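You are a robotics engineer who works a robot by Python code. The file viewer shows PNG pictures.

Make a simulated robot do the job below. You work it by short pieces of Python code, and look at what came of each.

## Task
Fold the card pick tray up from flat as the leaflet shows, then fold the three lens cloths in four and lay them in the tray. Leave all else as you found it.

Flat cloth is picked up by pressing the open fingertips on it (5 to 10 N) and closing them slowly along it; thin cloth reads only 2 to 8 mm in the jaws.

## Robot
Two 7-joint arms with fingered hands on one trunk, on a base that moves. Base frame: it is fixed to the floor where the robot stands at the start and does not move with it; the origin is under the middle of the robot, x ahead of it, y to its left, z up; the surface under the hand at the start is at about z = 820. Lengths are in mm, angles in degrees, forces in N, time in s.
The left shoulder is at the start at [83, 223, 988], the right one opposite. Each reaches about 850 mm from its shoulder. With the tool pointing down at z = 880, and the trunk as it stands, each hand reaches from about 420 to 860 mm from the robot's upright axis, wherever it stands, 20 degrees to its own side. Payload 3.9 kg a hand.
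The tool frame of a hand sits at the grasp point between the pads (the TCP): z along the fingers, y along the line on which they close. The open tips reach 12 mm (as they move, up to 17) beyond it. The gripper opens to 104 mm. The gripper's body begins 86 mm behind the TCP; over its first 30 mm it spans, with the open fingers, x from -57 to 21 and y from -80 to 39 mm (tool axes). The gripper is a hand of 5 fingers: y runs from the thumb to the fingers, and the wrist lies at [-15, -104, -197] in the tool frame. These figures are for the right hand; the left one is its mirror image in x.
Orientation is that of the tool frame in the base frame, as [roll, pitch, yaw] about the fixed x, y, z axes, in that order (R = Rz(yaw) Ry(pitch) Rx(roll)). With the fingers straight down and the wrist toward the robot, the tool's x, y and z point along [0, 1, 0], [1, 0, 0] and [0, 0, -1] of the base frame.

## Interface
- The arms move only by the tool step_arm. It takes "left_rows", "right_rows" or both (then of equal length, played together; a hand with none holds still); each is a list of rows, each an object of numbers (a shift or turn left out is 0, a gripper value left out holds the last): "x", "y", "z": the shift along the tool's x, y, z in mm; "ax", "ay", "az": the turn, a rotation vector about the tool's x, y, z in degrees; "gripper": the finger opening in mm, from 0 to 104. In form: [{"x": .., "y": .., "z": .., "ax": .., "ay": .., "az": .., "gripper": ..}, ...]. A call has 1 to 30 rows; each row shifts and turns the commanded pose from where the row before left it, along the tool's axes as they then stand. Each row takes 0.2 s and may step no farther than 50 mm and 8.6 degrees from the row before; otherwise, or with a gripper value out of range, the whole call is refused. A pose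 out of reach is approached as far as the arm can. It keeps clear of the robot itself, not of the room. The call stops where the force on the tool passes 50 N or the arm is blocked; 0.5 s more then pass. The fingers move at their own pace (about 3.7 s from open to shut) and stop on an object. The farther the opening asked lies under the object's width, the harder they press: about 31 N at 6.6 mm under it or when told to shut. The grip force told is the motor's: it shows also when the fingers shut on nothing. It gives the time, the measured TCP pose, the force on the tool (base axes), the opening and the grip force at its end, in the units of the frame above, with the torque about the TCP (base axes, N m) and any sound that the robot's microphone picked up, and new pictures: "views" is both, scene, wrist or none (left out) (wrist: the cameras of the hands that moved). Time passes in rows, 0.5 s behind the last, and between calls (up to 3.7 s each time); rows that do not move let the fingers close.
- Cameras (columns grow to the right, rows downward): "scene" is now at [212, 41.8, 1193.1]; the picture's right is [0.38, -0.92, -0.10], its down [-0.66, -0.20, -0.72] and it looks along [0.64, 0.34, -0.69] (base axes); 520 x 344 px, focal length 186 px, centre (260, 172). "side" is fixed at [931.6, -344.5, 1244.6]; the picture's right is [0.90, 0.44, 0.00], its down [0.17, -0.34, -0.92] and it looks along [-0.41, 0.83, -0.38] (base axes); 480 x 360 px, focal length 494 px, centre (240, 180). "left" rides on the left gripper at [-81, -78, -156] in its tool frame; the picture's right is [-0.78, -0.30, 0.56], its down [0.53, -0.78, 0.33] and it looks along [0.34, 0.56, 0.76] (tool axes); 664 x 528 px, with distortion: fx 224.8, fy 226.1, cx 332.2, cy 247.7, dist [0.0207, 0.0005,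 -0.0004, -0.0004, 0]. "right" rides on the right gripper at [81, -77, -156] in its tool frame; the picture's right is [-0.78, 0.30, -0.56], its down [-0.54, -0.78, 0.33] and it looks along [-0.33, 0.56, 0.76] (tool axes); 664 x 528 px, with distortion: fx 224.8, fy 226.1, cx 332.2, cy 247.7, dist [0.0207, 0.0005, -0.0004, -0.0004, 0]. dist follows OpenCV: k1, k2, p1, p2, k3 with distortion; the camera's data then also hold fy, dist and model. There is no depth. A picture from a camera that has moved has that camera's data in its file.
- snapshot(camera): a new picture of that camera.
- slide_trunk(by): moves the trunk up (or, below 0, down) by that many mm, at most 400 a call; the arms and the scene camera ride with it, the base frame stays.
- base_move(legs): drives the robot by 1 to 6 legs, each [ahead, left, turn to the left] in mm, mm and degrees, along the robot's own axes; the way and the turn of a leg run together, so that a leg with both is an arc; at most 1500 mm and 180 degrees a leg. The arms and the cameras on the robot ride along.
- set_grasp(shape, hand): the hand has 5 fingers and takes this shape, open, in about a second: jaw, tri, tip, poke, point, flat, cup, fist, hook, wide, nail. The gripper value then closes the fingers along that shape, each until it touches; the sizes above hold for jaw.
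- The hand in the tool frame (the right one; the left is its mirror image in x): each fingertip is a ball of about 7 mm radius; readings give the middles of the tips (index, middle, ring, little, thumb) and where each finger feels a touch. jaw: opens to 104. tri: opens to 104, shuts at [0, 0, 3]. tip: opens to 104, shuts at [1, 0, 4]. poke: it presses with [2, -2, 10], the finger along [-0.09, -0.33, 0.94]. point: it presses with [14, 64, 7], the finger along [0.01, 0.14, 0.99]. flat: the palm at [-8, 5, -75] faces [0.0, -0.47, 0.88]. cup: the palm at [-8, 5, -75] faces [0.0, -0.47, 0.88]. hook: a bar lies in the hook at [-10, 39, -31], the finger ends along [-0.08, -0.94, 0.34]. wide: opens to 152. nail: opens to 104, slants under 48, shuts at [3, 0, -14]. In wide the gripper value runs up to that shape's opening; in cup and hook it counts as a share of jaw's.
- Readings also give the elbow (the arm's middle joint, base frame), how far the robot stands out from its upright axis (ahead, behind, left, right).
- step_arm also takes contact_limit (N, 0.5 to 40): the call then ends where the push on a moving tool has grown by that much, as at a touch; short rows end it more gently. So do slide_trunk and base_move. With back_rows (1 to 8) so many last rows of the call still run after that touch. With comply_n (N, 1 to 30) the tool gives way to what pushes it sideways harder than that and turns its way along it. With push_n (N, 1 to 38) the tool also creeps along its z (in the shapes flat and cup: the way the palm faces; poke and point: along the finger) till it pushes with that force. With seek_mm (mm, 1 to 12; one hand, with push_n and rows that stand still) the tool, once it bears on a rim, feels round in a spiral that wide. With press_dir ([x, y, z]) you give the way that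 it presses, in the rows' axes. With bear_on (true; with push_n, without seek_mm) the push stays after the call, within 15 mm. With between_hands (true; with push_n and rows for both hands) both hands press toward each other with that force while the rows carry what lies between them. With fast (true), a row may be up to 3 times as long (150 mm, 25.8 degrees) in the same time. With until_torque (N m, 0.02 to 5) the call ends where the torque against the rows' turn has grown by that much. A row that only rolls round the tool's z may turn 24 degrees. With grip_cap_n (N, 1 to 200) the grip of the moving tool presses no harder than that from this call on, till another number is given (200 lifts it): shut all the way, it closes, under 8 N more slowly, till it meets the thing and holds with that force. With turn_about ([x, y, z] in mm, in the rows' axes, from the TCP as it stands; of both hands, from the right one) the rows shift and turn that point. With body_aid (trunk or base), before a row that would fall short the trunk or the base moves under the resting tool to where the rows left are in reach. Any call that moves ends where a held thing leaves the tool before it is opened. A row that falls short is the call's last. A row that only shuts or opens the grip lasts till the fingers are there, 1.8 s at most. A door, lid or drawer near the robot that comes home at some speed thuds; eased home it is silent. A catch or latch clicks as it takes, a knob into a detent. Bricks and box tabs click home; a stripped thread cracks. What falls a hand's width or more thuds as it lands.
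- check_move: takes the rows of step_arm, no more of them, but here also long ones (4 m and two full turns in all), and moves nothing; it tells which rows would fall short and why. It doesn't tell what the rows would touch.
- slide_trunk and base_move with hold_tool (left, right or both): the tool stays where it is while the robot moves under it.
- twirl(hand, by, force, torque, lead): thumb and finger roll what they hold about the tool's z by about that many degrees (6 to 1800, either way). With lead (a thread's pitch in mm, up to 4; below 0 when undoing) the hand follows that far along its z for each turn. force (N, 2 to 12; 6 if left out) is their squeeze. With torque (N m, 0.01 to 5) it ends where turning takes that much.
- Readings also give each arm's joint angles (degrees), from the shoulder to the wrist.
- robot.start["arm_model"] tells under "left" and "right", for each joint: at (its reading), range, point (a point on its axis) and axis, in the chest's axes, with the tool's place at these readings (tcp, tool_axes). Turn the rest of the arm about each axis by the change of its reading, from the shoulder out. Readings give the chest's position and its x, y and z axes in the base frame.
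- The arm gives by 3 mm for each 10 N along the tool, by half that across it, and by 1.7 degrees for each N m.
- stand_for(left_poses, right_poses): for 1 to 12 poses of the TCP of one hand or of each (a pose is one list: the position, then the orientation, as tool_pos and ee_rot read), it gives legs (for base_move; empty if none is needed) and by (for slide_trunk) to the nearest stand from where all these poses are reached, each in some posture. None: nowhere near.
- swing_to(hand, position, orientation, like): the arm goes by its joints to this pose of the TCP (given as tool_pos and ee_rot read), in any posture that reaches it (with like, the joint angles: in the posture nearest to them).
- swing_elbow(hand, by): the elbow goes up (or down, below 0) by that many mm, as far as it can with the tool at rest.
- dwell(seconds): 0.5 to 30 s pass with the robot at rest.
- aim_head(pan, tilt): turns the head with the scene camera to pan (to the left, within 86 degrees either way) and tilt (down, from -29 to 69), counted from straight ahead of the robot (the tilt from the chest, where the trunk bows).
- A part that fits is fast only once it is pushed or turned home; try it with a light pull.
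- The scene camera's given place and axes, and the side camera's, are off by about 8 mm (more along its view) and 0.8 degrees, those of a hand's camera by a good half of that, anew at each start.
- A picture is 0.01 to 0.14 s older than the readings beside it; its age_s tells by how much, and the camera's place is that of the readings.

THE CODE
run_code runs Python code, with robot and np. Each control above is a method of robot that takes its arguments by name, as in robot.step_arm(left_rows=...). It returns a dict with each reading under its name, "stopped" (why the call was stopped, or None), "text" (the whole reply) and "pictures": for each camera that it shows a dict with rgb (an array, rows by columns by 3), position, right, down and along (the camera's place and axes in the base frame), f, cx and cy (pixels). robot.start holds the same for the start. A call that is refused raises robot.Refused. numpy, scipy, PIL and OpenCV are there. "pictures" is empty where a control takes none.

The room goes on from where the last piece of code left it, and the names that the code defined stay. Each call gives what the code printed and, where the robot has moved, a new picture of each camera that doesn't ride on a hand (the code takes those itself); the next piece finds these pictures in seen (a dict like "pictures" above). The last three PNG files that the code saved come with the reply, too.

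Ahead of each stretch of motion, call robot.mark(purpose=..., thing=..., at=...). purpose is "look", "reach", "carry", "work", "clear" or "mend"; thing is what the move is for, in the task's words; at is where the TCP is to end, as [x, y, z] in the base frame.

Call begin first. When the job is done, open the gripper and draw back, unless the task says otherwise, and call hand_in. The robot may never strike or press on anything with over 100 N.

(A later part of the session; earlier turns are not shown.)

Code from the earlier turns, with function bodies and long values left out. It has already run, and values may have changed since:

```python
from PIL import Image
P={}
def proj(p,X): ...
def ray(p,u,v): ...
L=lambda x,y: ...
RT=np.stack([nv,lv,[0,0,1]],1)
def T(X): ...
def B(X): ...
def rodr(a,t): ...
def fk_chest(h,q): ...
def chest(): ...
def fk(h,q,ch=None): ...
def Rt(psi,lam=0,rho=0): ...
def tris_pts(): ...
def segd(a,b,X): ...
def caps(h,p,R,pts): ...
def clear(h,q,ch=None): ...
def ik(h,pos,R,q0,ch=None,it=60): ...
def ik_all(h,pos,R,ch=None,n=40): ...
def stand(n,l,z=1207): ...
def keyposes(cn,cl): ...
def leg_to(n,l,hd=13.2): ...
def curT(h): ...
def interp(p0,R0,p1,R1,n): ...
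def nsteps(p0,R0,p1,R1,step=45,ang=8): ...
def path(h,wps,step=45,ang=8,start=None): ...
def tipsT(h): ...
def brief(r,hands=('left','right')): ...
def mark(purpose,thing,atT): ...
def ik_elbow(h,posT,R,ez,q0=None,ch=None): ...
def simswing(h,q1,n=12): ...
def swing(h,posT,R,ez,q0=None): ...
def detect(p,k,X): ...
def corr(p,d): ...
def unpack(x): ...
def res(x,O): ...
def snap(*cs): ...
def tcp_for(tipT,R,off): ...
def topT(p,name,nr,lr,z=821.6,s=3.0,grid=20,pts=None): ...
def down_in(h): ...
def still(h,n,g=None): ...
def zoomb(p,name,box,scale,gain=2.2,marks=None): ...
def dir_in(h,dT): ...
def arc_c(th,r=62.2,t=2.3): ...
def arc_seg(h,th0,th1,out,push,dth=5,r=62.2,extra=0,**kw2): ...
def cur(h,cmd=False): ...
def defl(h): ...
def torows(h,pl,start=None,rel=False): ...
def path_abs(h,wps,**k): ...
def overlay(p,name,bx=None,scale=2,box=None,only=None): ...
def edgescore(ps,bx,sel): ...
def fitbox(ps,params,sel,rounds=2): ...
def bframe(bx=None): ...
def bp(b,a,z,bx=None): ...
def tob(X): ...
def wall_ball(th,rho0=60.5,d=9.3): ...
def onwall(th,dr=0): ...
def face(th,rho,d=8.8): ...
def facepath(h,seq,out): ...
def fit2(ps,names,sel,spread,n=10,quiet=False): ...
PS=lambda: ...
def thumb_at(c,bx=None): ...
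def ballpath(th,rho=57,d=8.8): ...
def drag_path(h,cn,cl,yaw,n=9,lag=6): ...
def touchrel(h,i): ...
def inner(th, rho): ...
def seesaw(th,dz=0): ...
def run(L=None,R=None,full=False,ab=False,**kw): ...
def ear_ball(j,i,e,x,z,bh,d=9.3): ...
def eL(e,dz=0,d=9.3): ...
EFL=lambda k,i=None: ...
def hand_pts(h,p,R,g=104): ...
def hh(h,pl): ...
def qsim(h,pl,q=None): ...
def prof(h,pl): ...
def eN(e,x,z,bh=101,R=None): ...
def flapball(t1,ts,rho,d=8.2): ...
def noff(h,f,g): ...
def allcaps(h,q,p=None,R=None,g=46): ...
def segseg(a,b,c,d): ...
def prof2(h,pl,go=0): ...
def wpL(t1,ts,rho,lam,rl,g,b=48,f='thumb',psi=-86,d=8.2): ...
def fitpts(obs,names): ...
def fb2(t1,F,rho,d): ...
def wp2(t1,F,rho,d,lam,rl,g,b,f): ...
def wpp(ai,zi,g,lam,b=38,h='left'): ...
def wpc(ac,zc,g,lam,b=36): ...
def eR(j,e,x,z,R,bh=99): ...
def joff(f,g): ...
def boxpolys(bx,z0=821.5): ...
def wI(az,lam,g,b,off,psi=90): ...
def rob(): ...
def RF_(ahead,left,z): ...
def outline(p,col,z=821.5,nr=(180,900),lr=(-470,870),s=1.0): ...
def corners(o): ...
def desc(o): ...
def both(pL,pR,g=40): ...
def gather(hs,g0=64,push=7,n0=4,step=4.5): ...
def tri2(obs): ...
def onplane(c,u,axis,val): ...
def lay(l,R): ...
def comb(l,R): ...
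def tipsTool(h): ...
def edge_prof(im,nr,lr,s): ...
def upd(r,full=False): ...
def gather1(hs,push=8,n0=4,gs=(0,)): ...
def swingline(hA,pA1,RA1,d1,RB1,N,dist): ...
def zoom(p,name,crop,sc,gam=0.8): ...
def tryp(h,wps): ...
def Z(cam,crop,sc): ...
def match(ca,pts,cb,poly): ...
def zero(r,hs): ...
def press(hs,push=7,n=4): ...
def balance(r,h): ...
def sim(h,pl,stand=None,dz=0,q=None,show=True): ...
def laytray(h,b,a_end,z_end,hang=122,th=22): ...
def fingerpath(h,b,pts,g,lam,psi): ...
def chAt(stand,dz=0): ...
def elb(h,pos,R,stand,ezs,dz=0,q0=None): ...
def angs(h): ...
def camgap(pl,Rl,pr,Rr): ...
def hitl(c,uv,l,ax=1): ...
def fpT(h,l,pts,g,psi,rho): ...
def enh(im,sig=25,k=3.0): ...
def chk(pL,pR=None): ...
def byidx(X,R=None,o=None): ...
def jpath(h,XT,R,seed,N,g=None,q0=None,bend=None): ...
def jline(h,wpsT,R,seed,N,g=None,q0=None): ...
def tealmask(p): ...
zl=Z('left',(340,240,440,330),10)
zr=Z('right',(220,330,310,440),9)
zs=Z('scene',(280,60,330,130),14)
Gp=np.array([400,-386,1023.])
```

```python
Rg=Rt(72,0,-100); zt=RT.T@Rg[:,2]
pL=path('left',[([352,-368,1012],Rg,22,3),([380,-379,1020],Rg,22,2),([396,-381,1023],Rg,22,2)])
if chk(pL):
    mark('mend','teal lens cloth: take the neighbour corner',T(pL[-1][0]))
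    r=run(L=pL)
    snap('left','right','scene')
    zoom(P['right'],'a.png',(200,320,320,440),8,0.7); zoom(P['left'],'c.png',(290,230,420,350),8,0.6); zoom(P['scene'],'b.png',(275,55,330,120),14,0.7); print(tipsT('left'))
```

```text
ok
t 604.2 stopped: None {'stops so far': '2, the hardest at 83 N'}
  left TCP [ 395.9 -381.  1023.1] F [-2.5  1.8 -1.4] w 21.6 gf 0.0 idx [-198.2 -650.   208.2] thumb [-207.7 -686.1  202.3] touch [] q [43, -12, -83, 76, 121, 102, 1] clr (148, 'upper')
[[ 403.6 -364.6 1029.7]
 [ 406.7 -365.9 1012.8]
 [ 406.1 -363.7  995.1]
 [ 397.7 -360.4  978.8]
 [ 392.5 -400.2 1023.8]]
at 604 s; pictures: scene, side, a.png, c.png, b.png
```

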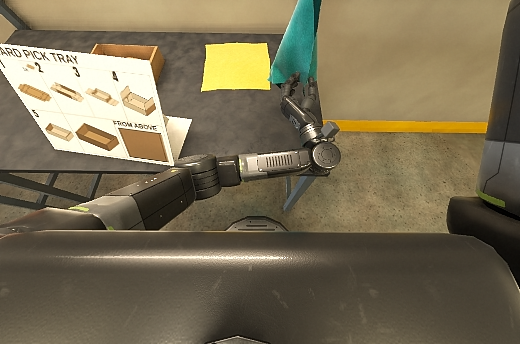

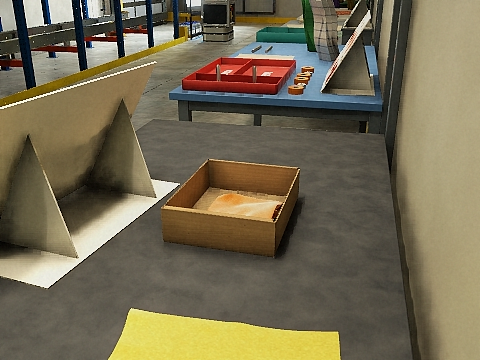

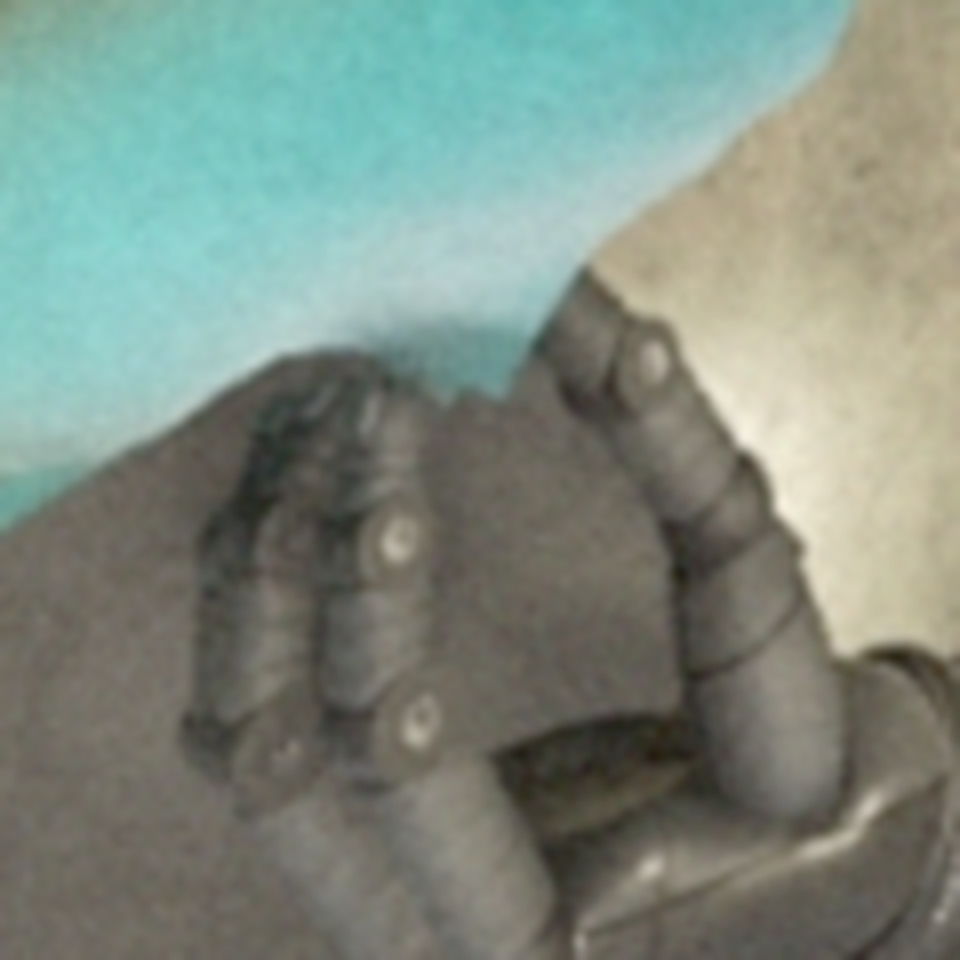

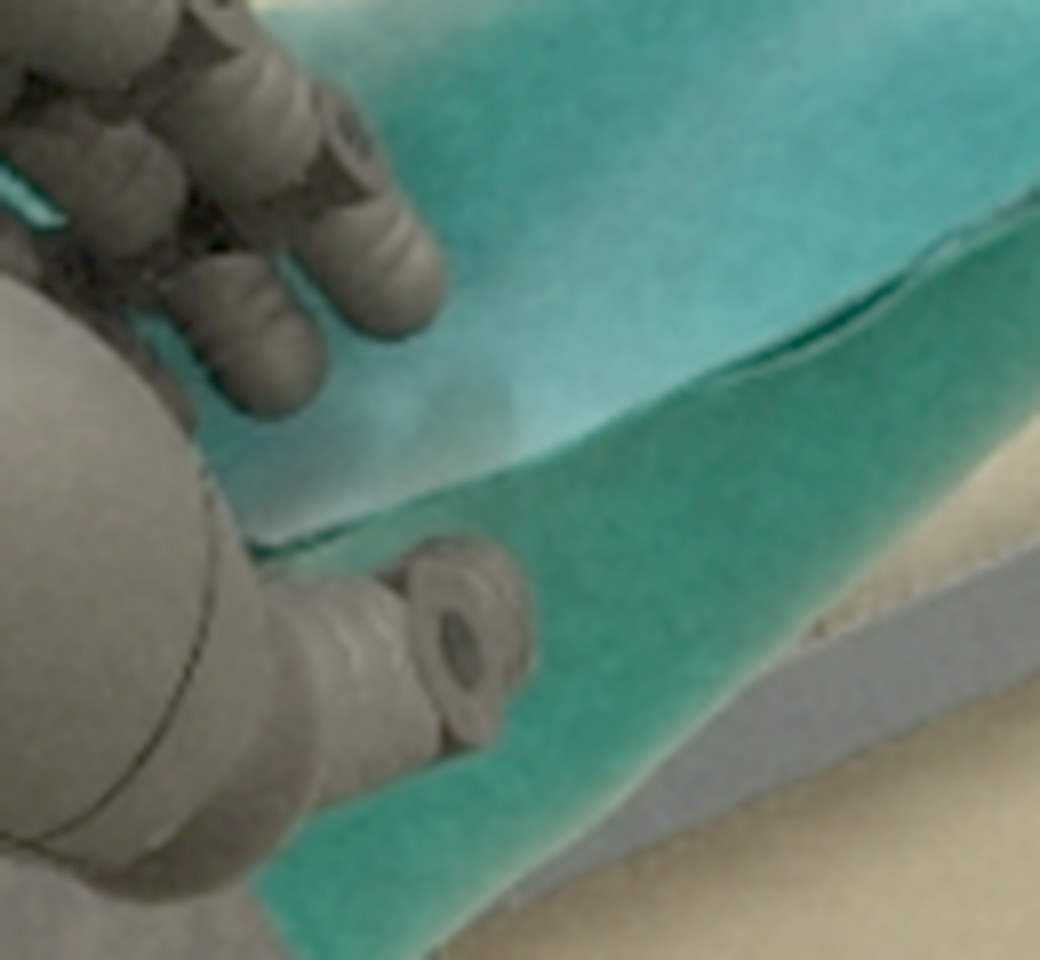

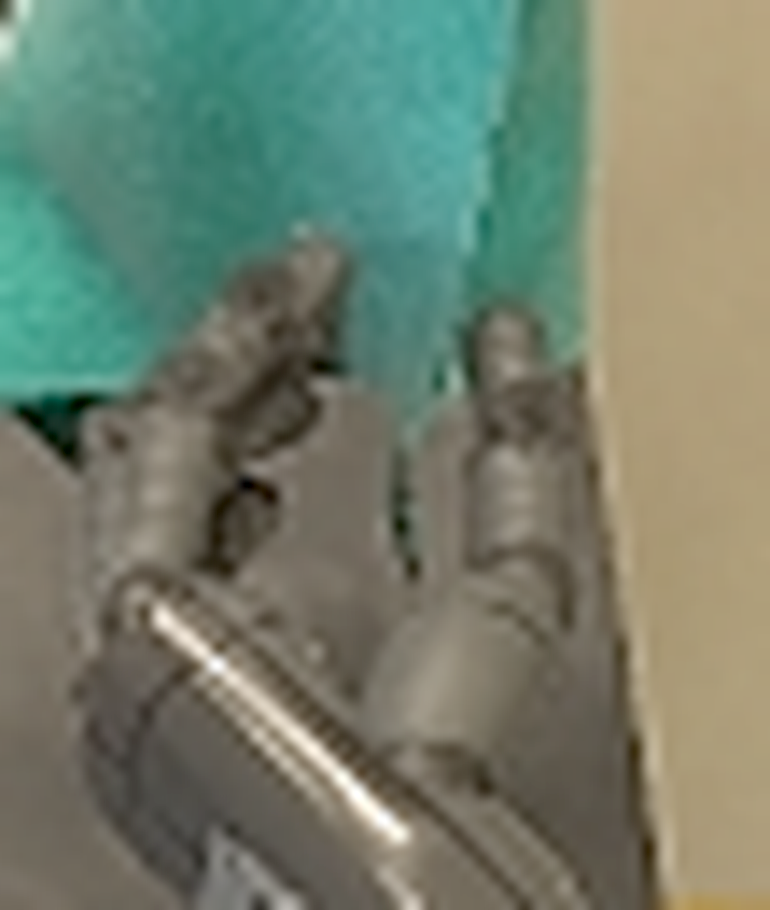

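```python
p0=B([396.5,-383,1023])
r=robot.step_arm(left_rows=torows('left',[(p0,Rg,12)])+[{'gripper':0},{'x':0},{'x':0}],grip_cap_n=10); upd(r); print(r['stopped'],r['left_width'],r['left_finger_force'],r['left_fingertips'])
pL=path('left',[([385,-335,1030],Rt(58,0,-97),None,3)])
if r['stopped'] is None: r=run(L=pL)
snap('left','right','scene')
Image.fromarray(np.hstack([P['left']['rgb'],P['right']['rgb']])).save('a.png')
zoom(P['left'],'c.png',(290,200,450,360),6,0.6); zoom(P['scene'],'b.png',(250,30,340,130),9,0.7)
```

```text
None 0.0 9.9 [[-8.4, 4.9, 5.4], [10.2, 2.6, 5.3], [27.6, -0.1, 0.1], [42.5, 2.4, -12.7], [-0.8, -7.8, 4.8]]
t 607.8 stopped: None {'stops so far': '2, the hardest at 83 N'}
  left TCP [ 384.7 -335.1 1030.3] F [-2.2  1.9 -1.6] w 0.0 gf 10.5 idx [-212.1 -619.3  217.8] thumb [-218.  -630.5  210.2] touch [] q [44, 6, -84, 100, 127, 93, -4] clr (87, 'upper')
at 608 s; pictures: scene, side, a.png, c.png, b.png
```

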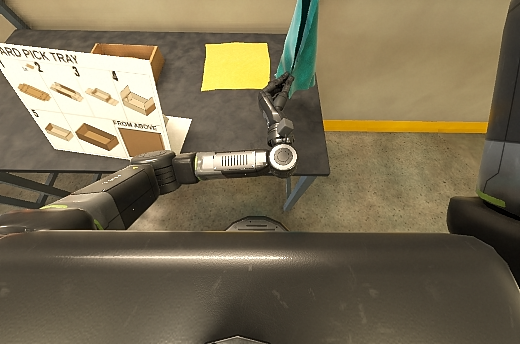

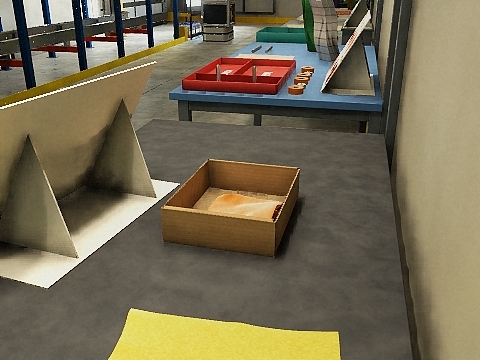

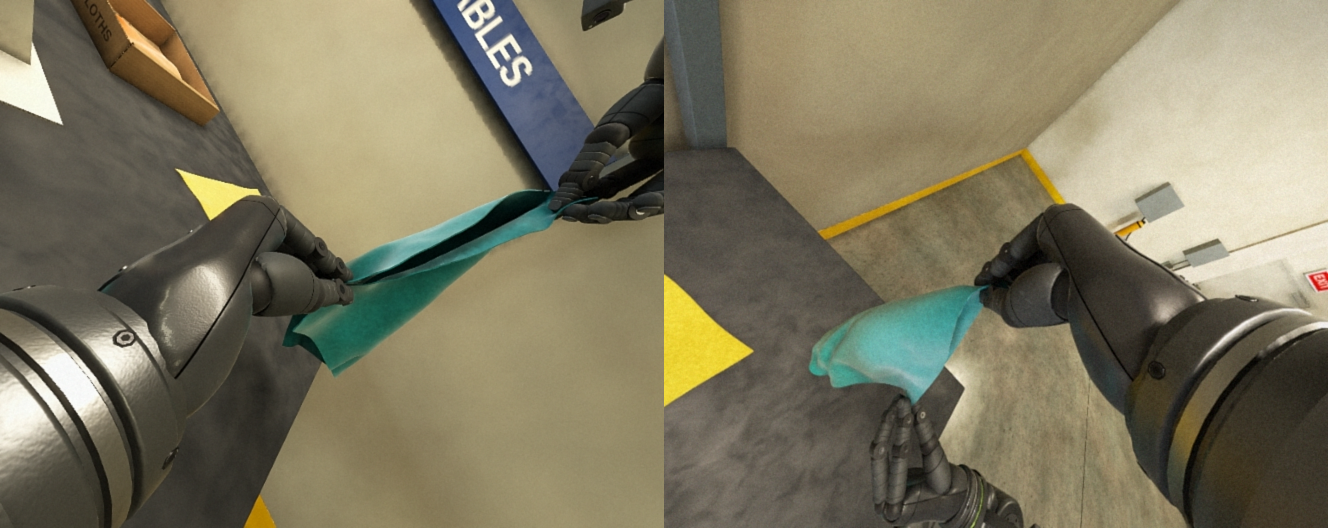

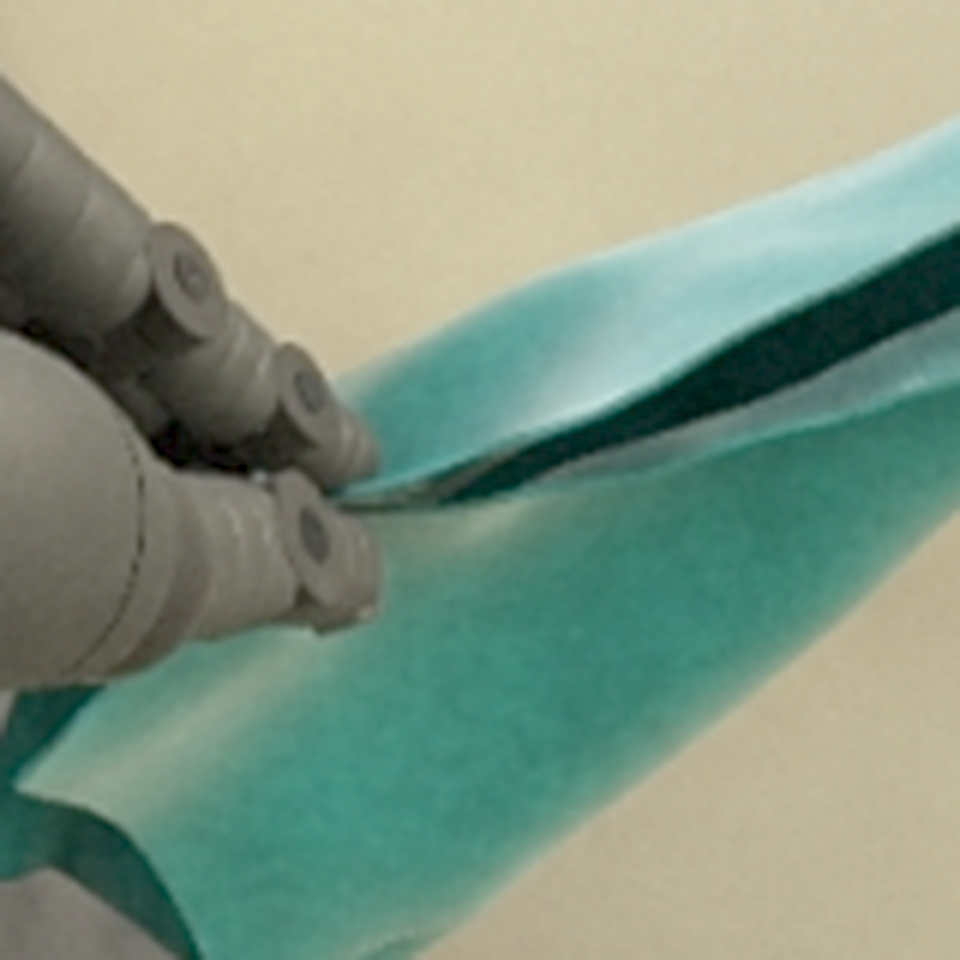

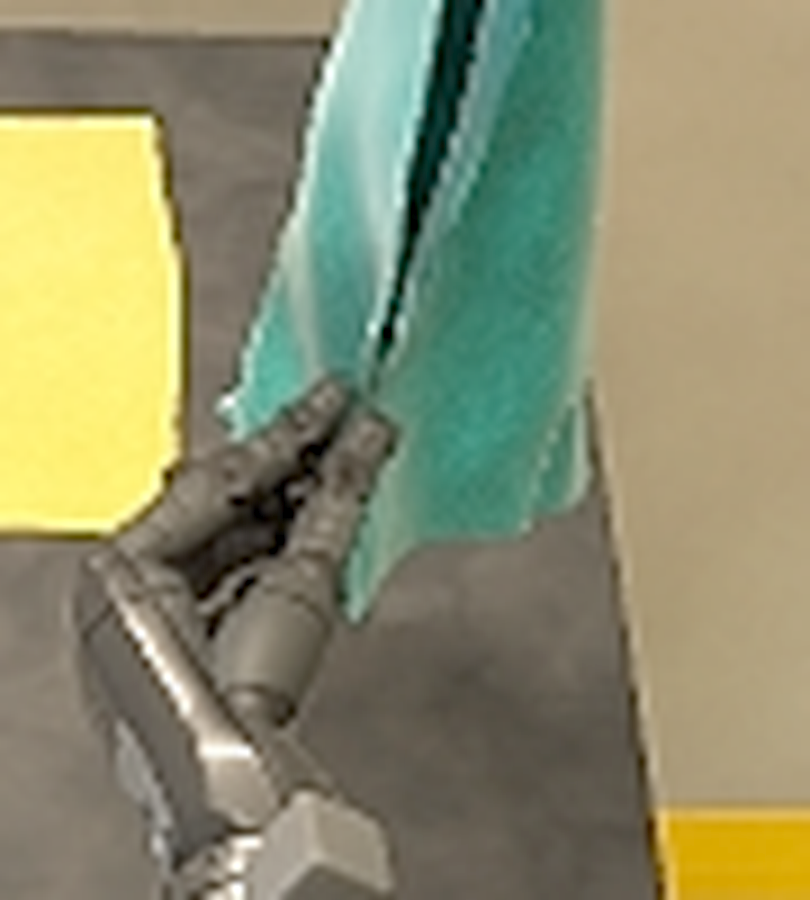

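```python
Rg=Rt(70,0,-100); ot=np.array([0,-20,2.5])
def byth(X,R=None): R=Rg if R is None else R; return np.array(X,float)-RT.T@R@ot
pL=path('left',[([394,-372,1024],Rg,None,2),([394,-376,1023],Rg,26,3),(byth([368,-392,1012]),Rg,26,2),(byth([362,-372,984]),Rg,26,2)])
if chk(pL):
    mark('mend','teal lens cloth: part the two sheets',T(pL[-1][0]))
    r=run(L=pL); robot.dwell(seconds=1.0)
    snap('left','right','scene')
    zoom(P['right'],'a.png',(200,320,320,440),8,0.7); zoom(P['left'],'c.png',(300,220,460,380),6,0.6); zoom(P['scene'],'b.png',(275,55,330,120),14,0.7); print(tipsT('left'))
```

```text
ok
t 612.3 stopped: None {'stops so far': '2, the hardest at 83 N'}
  left TCP [ 366.3 -352.3  983.7] F [-2.2  1.4 -1.7] w 25.2 gf 0.1 idx [-227.  -620.   168.6] thumb [-239.3 -660.2  162.7] touch [] q [38, -6, -87, 83, 118, 103, 4] clr (128, 'upper')
[[ 376.1 -333.4  990.1]
 [ 378.4 -335.6  972.6]
 [ 378.2 -334.3  956. ]
 [ 370.3 -329.4  940. ]
 [ 362.1 -373.   984.2]]
at 613 s; pictures: scene, side, a.png, c.png, b.png
```

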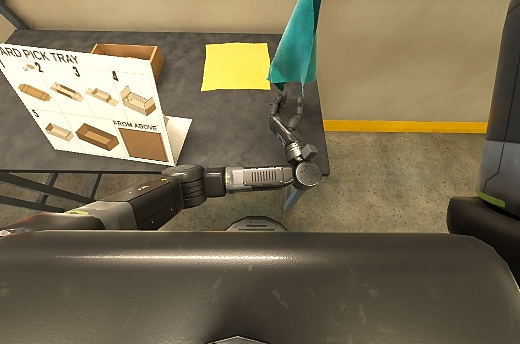

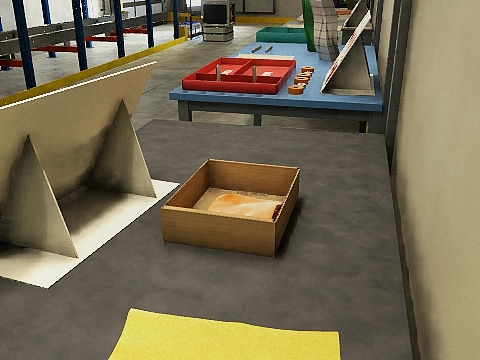

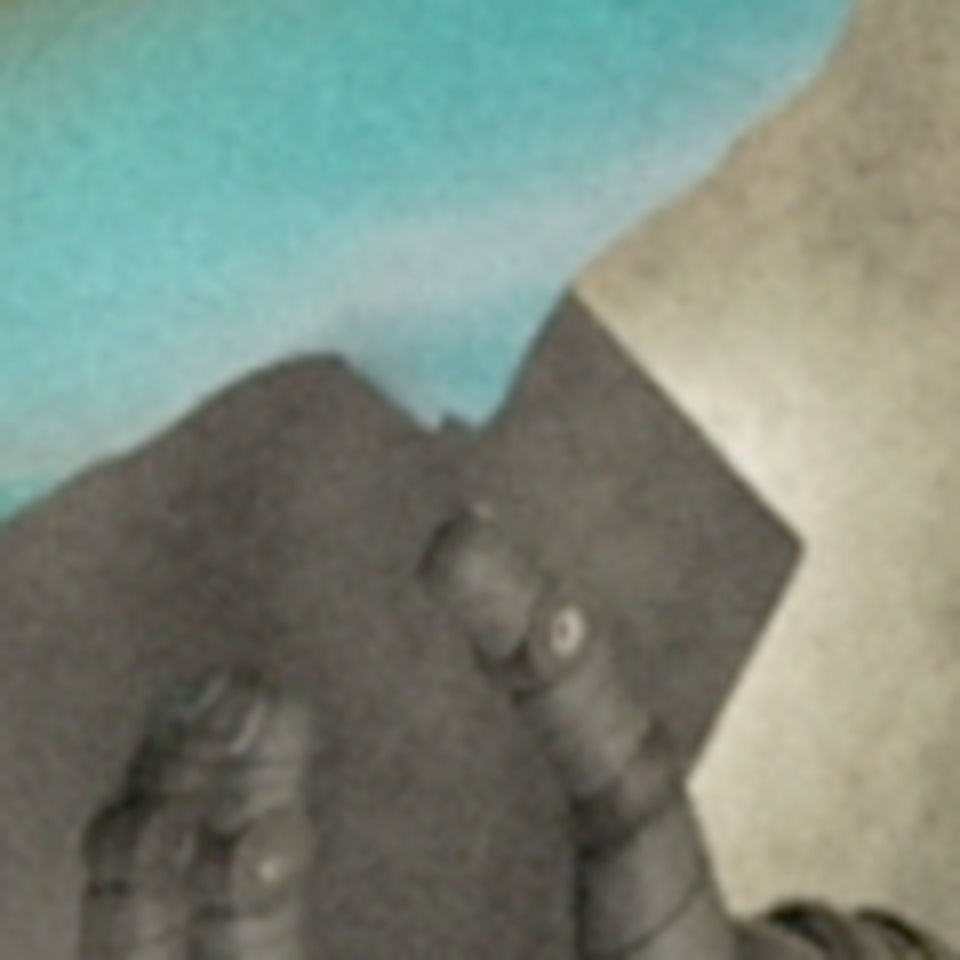

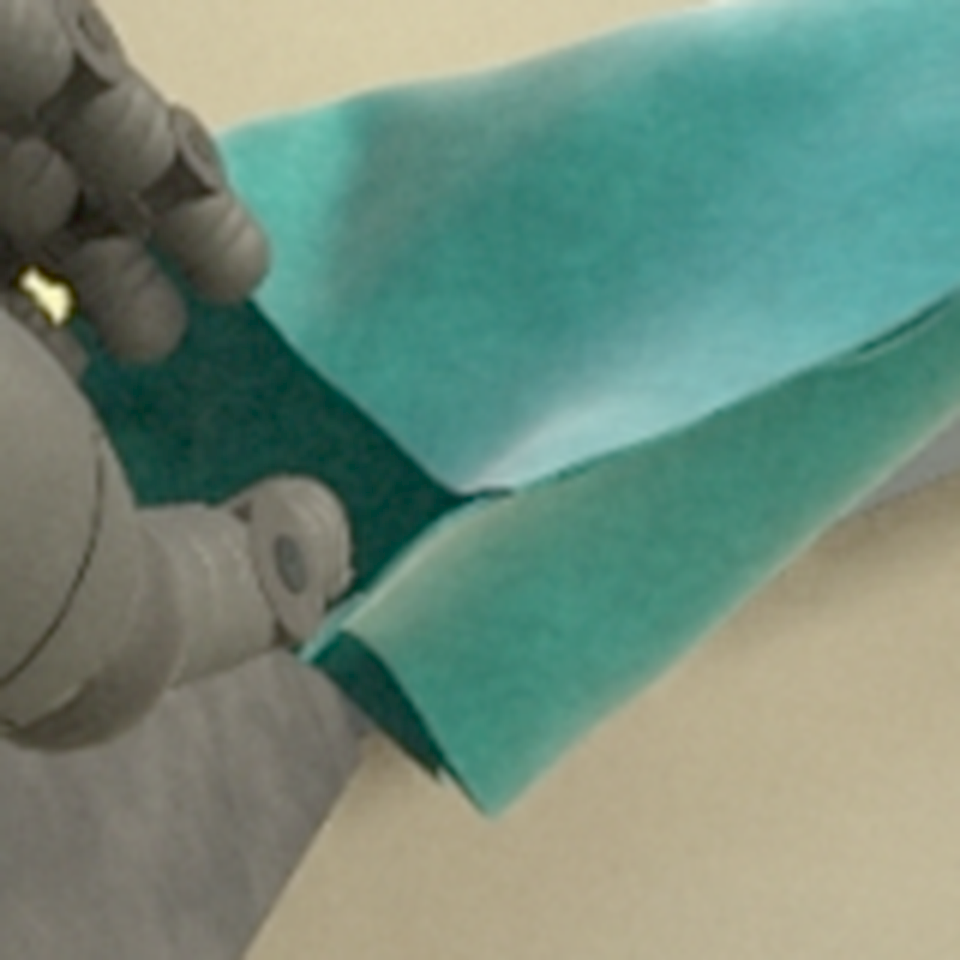

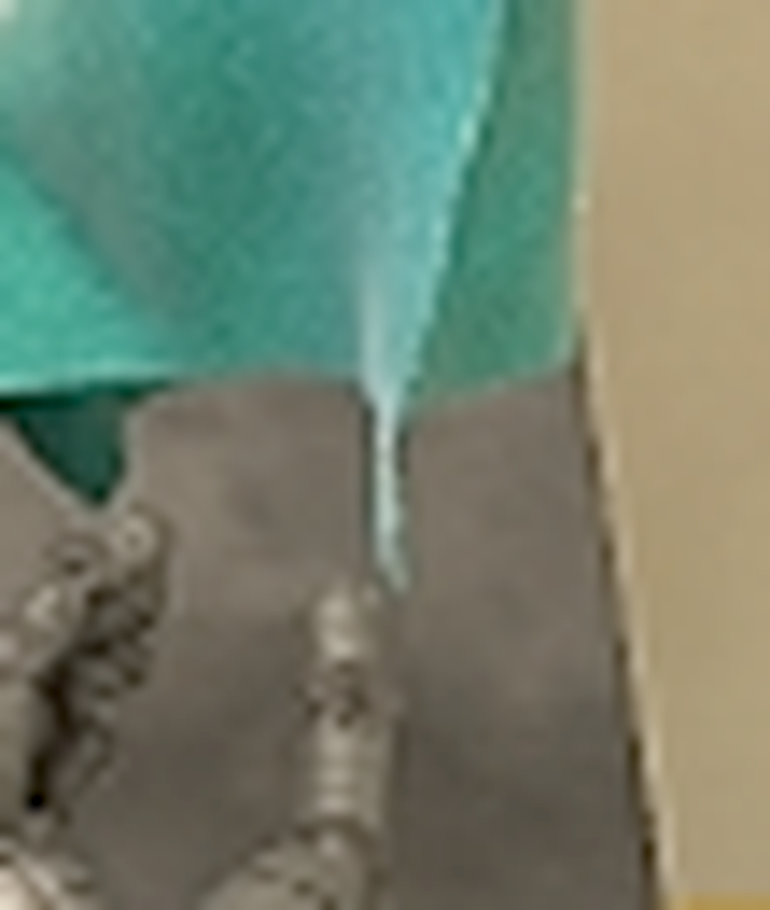

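```python
pL=path('left',[(byth([402,-372,984]),Rg,None,2),(byth([405,-392,984]),Rg,None,2),(byth([408,-410,985]),Rg,None,2)])
if chk(pL):
    mark('mend','teal lens cloth: part the two sheets',T(pL[-1][0]))
    r=run(L=pL)
    snap('left','right','scene')
    zoom(P['right'],'a.png',(200,300,320,420),8,0.7); zoom(P['left'],'c.png',(300,180,480,360),5.5,0.6); zoom(P['scene'],'b.png',(275,50,335,115),14,0.7); print(tipsT('left'))
```

```text
ok
t 617.5 stopped: None {'stops so far': '2, the hardest at 83 N'}
  left TCP [ 412.6 -391.1  985. ] F [-2.3  1.9 -1.1] w 25.2 gf 0.0 idx [-178.8 -657.8  170.3] thumb [-191.5 -697.   164. ] touch [] q [41, -14, -83, 67, 121, 97, 8] clr (158, 'upper')
[[ 422.6 -373.2  991.8]
 [ 424.7 -374.5  973.9]
 [ 424.4 -373.2  957.3]
 [ 416.5 -368.3  941.3]
 [ 408.3 -411.8  985.5]]
at 618 s; pictures: scene, side, a.png, c.png, b.png
```

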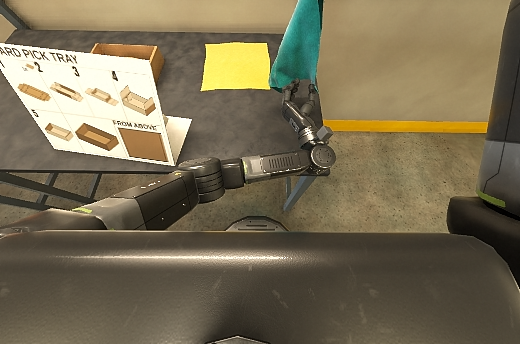

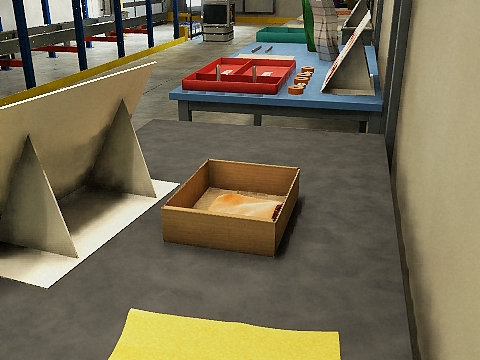

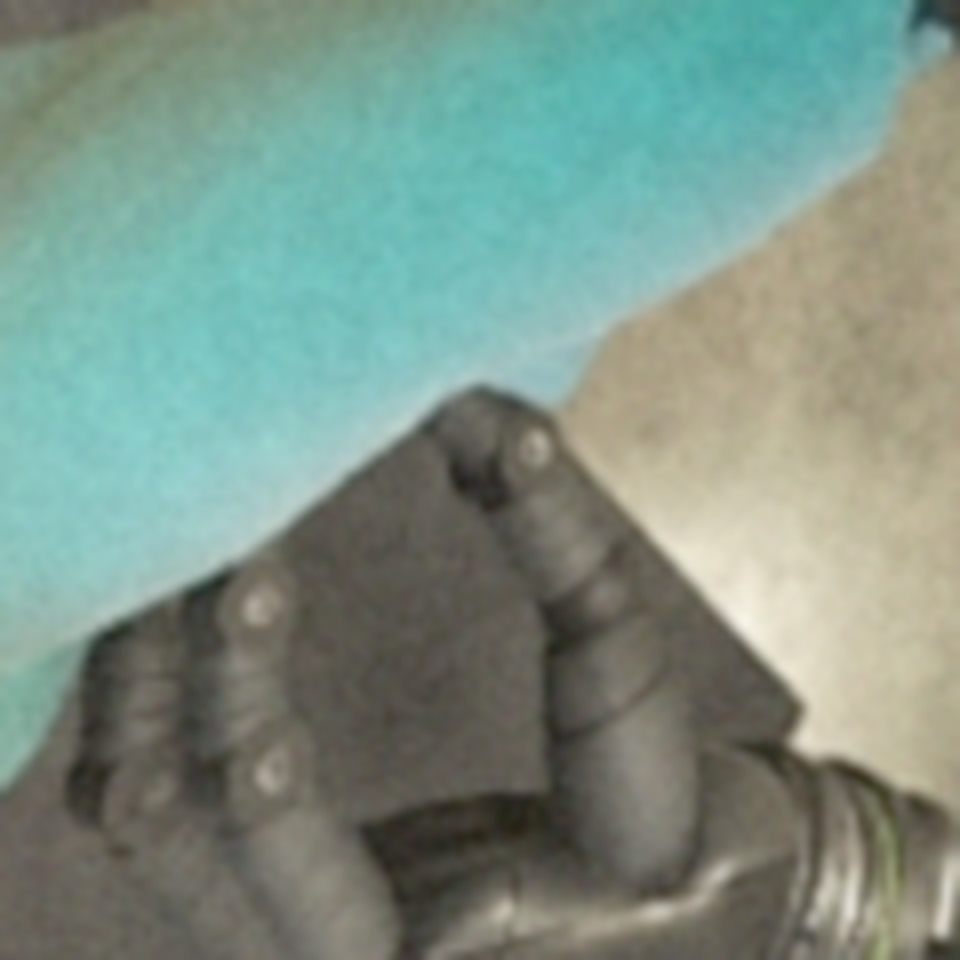

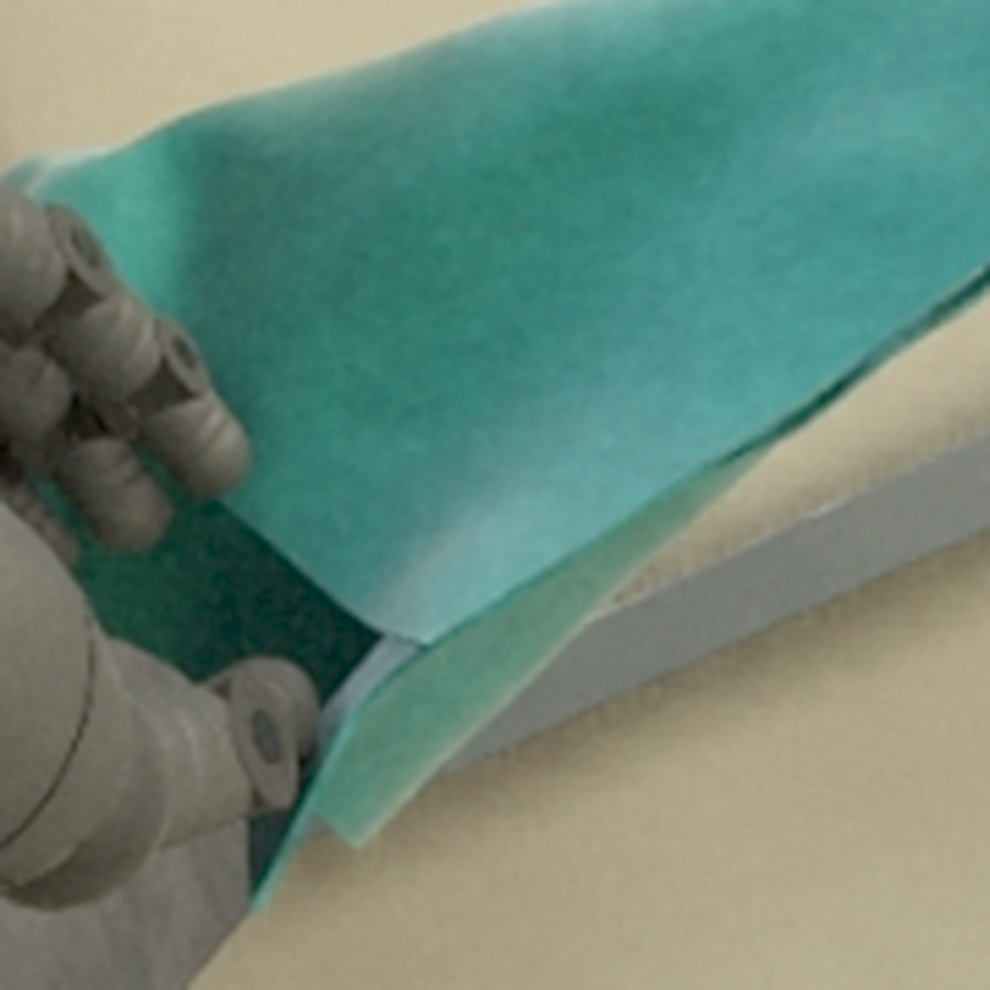

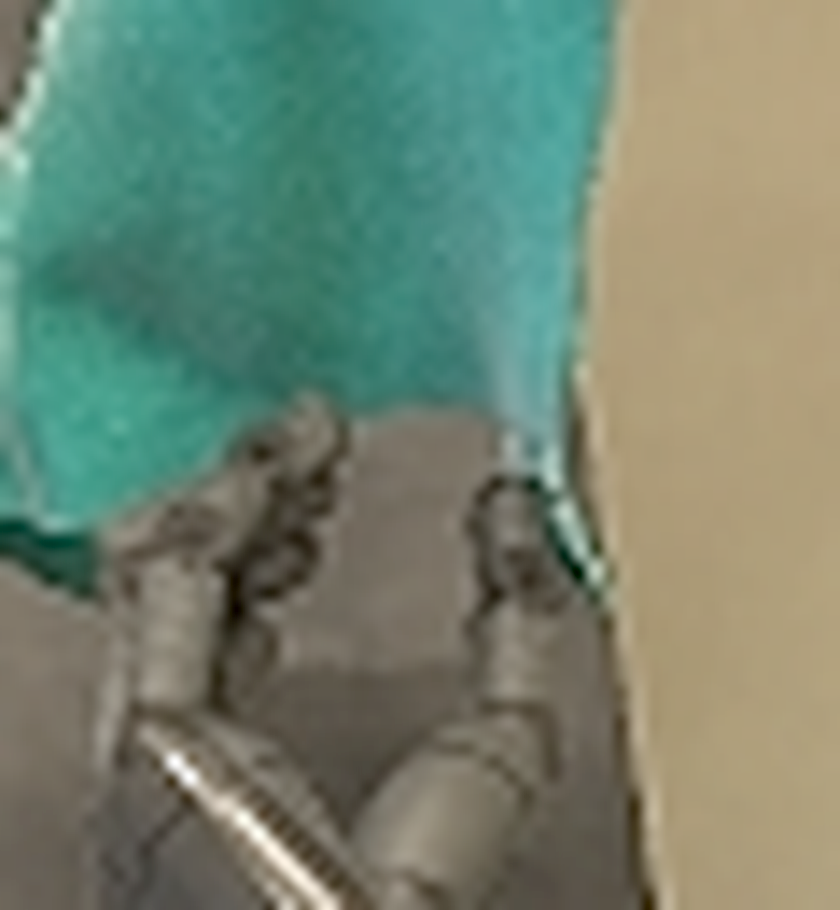

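```python
snap('left','right','scene')
zoom(P['right'],'a.png',(200,300,320,420),8,0.7); zoom(P['left'],'c.png',(300,180,480,360),5.5,0.6); zoom(P['scene'],'b.png',(275,50,335,115),14,0.7)
# edge points: intersect left-camera rays with right-camera silhouette by epipolar search
ml=tealmask(P['left']); mr=tealmask(P['right']); ms=tealmask(P['scene'])
zl=Z('left',(300,180,480,360),5.5)
def along(c,uv,c2,m2,t0=120,t1=420):
    o=np.array(P[c]['position']); d=ray(P[c],*uv); d=d/np.linalg.norm(d); ts=np.arange(t0,t1,1.0); X=o+ts[:,None]*d; u=np.round(proj(P[c2],X)).astype(int)
    ok=(u[:,0]>=0)&(u[:,1]>=0)&(u[:,0]<m2.shape[1])&(u[:,1]<m2.shape[0]); v=np.zeros(len(ts),bool); v[ok]=m2[u[ok,1],u[ok,0]]
    i=np.nonzero(v)[0]; return T(X[i[0]]) if len(i) else None
for uv in[(428,643),(370,622),(320,585),(270,543),(222,500),(600,535),(720,462)]:
    print(uv,along('left',zl(*uv)[1],'right',mr),along('left',zl(*uv)[1],'scene',ms))
```

```text
(428, 643) [ 399.7 -412.  1014.5] [ 393.8 -411.9 1015.2]
(370, 622) [ 410.9 -406.4 1007.1] [ 392.1 -406.5 1010.1]
(320, 585) [ 413.9 -398.6 1002.5] [ 412.  -398.7 1002.9]
(270, 543) [ 415.5 -389.7  998.3] [ 422.4 -389.1  996.9]
(222, 500) [ 417.6 -380.4  994. ] [ 422.4 -379.7  993. ]
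(600, 535) [ 407.  -409.4 1040.3] [ 409.  -409.4 1040.4]
(720, 462) [ 411.6 -407.8 1058.6] [ 408.6 -407.8 1058.2]
at 618 s; pictures: a.png, c.png, b.png
```

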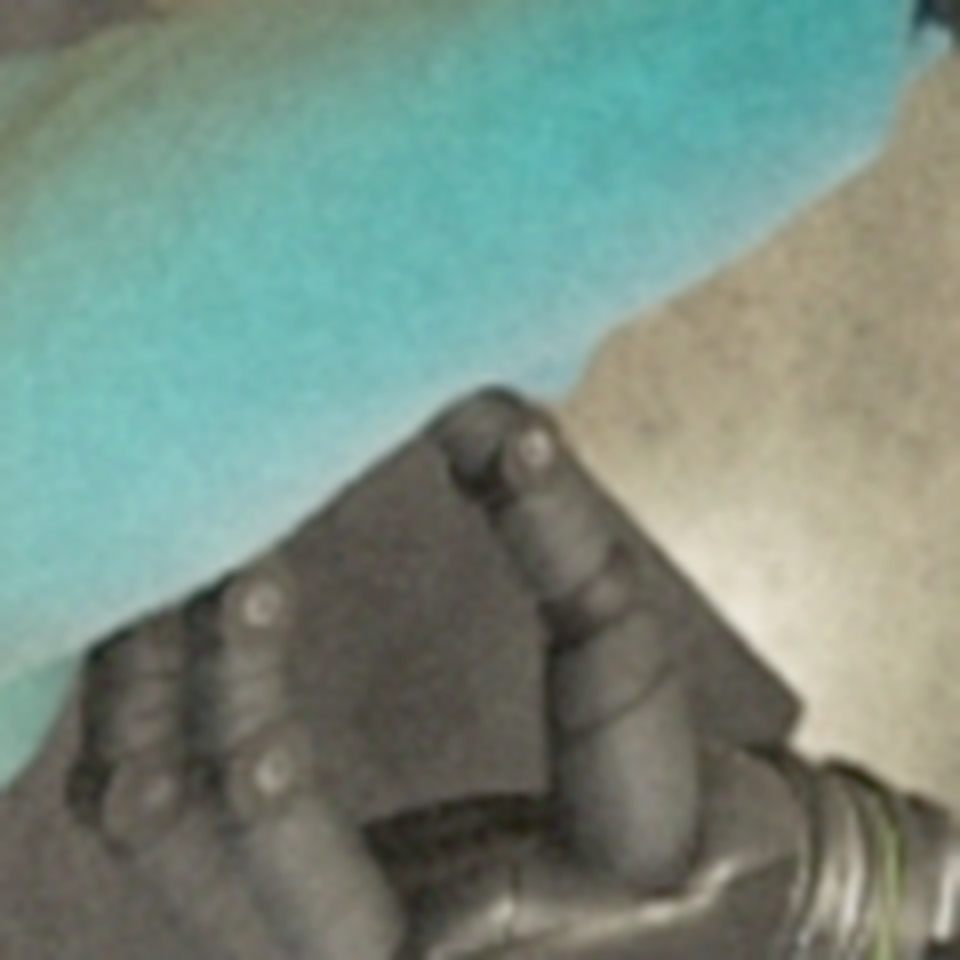

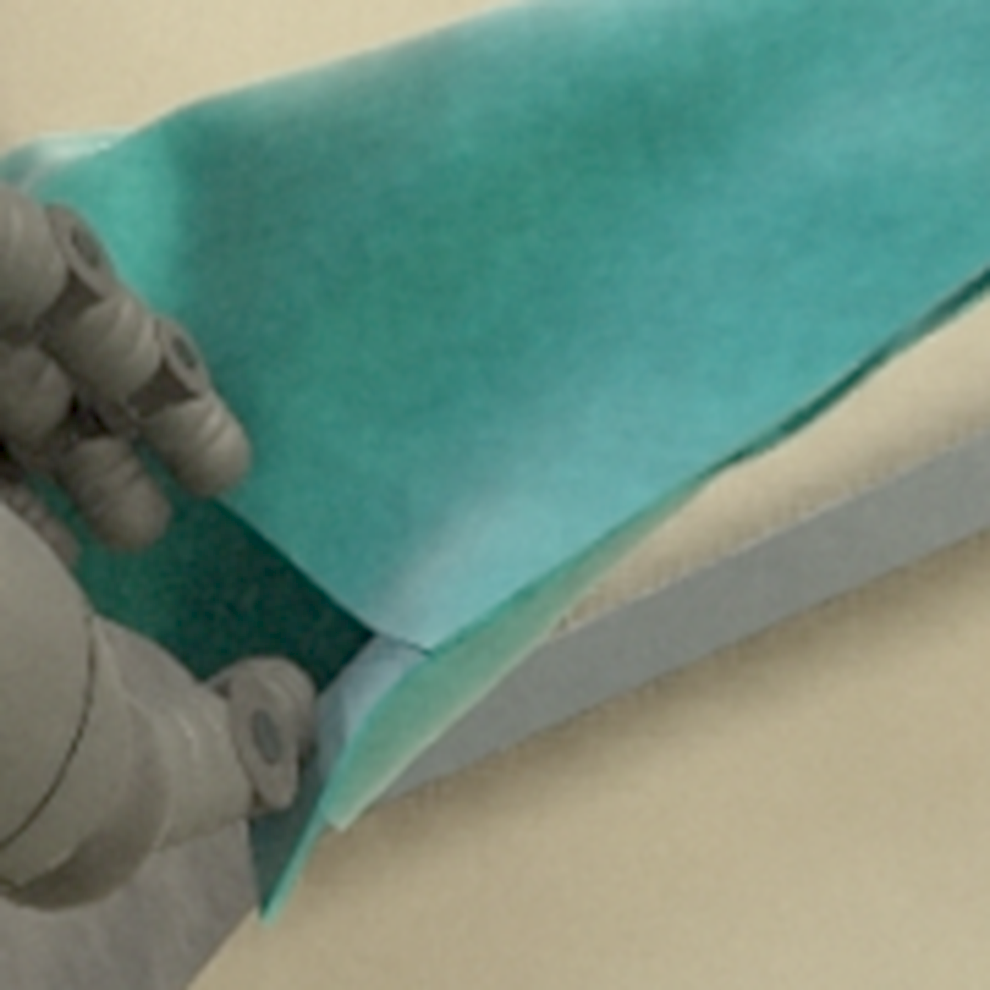

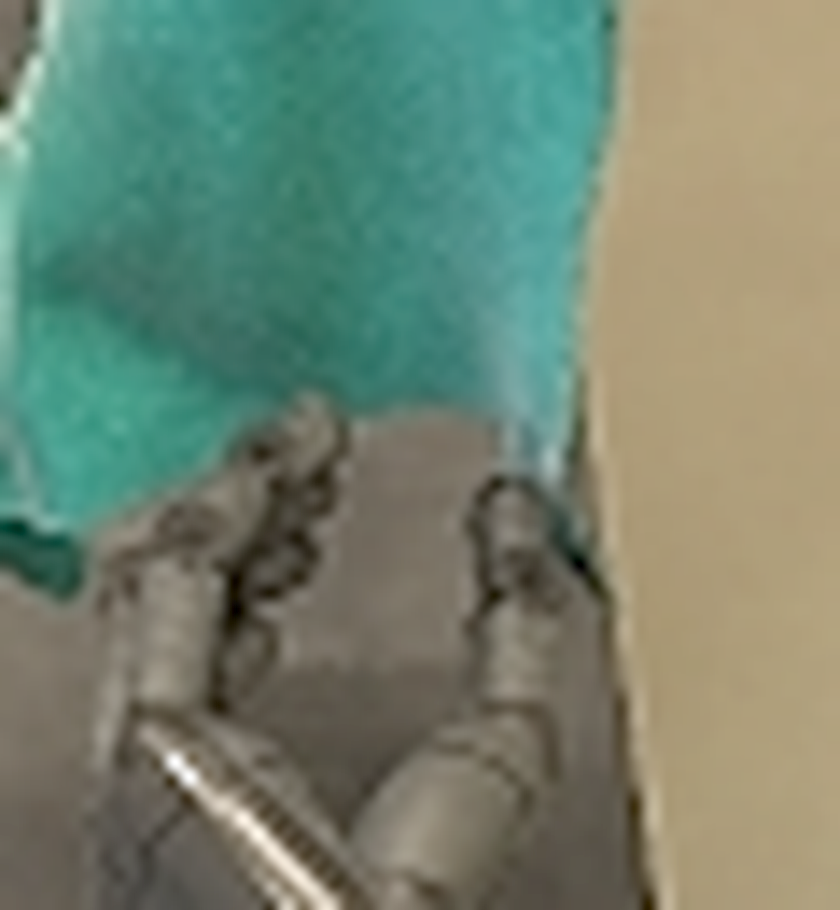

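```python
Rg=Rt(70,0,-118); g=38; ot=np.array([0,-g/2-7,2.5])
pL=path('left',[(byth([406,-385,980],Rt(70,0,-108)),Rt(70,0,-108),g,3),(byth([422,-374,982]),Rg,g,3)])
pl2=pL+path('left',[(byth([424,-374,1015]),Rg,g,3)],start=pL[-1][:2]); prof('left',pl2)
if chk(pl2):
    mark('mend','teal lens cloth: thumb into the cone',T(pL[-1][0]))
    r=run(L=pL); robot.dwell(seconds=1.0)
    snap('left','right','scene')
    zoom(P['right'],'a.png',(180,300,320,440),7,0.7); zoom(P['left'],'c.png',(300,180,480,360),5.5,0.6); zoom(P['scene'],'b.png',(265,50,335,120),13,0.7); print(tipsT('left'))
```

```text
152u 145u 140u 142u 145u 149u 144u 140u 136u [44, -10, -85, 62, 112, 97, 26]
ok
t 619.5 stopped: None {'stops so far': '2, the hardest at 83 N'}
  left TCP [ 428.7 -348.6  980.9] F [-3.3  1.8 -1.2] w 37.2 gf 0.1 idx [-165.4 -608.5  166. ] thumb [-180.1 -659.9  160.5] touch [] q [42, -12, -86, 55, 111, 97, 31] clr (147, 'upper')
[[ 438.1 -324.5  987.5]
 [ 446.  -326.4  973.7]
 [ 450.8 -327.4  956.1]
 [ 447.1 -324.6  938.5]
 [ 421.2 -375.2  982. ]]
at 621 s; pictures: scene, side, a.png, c.png, b.png
```

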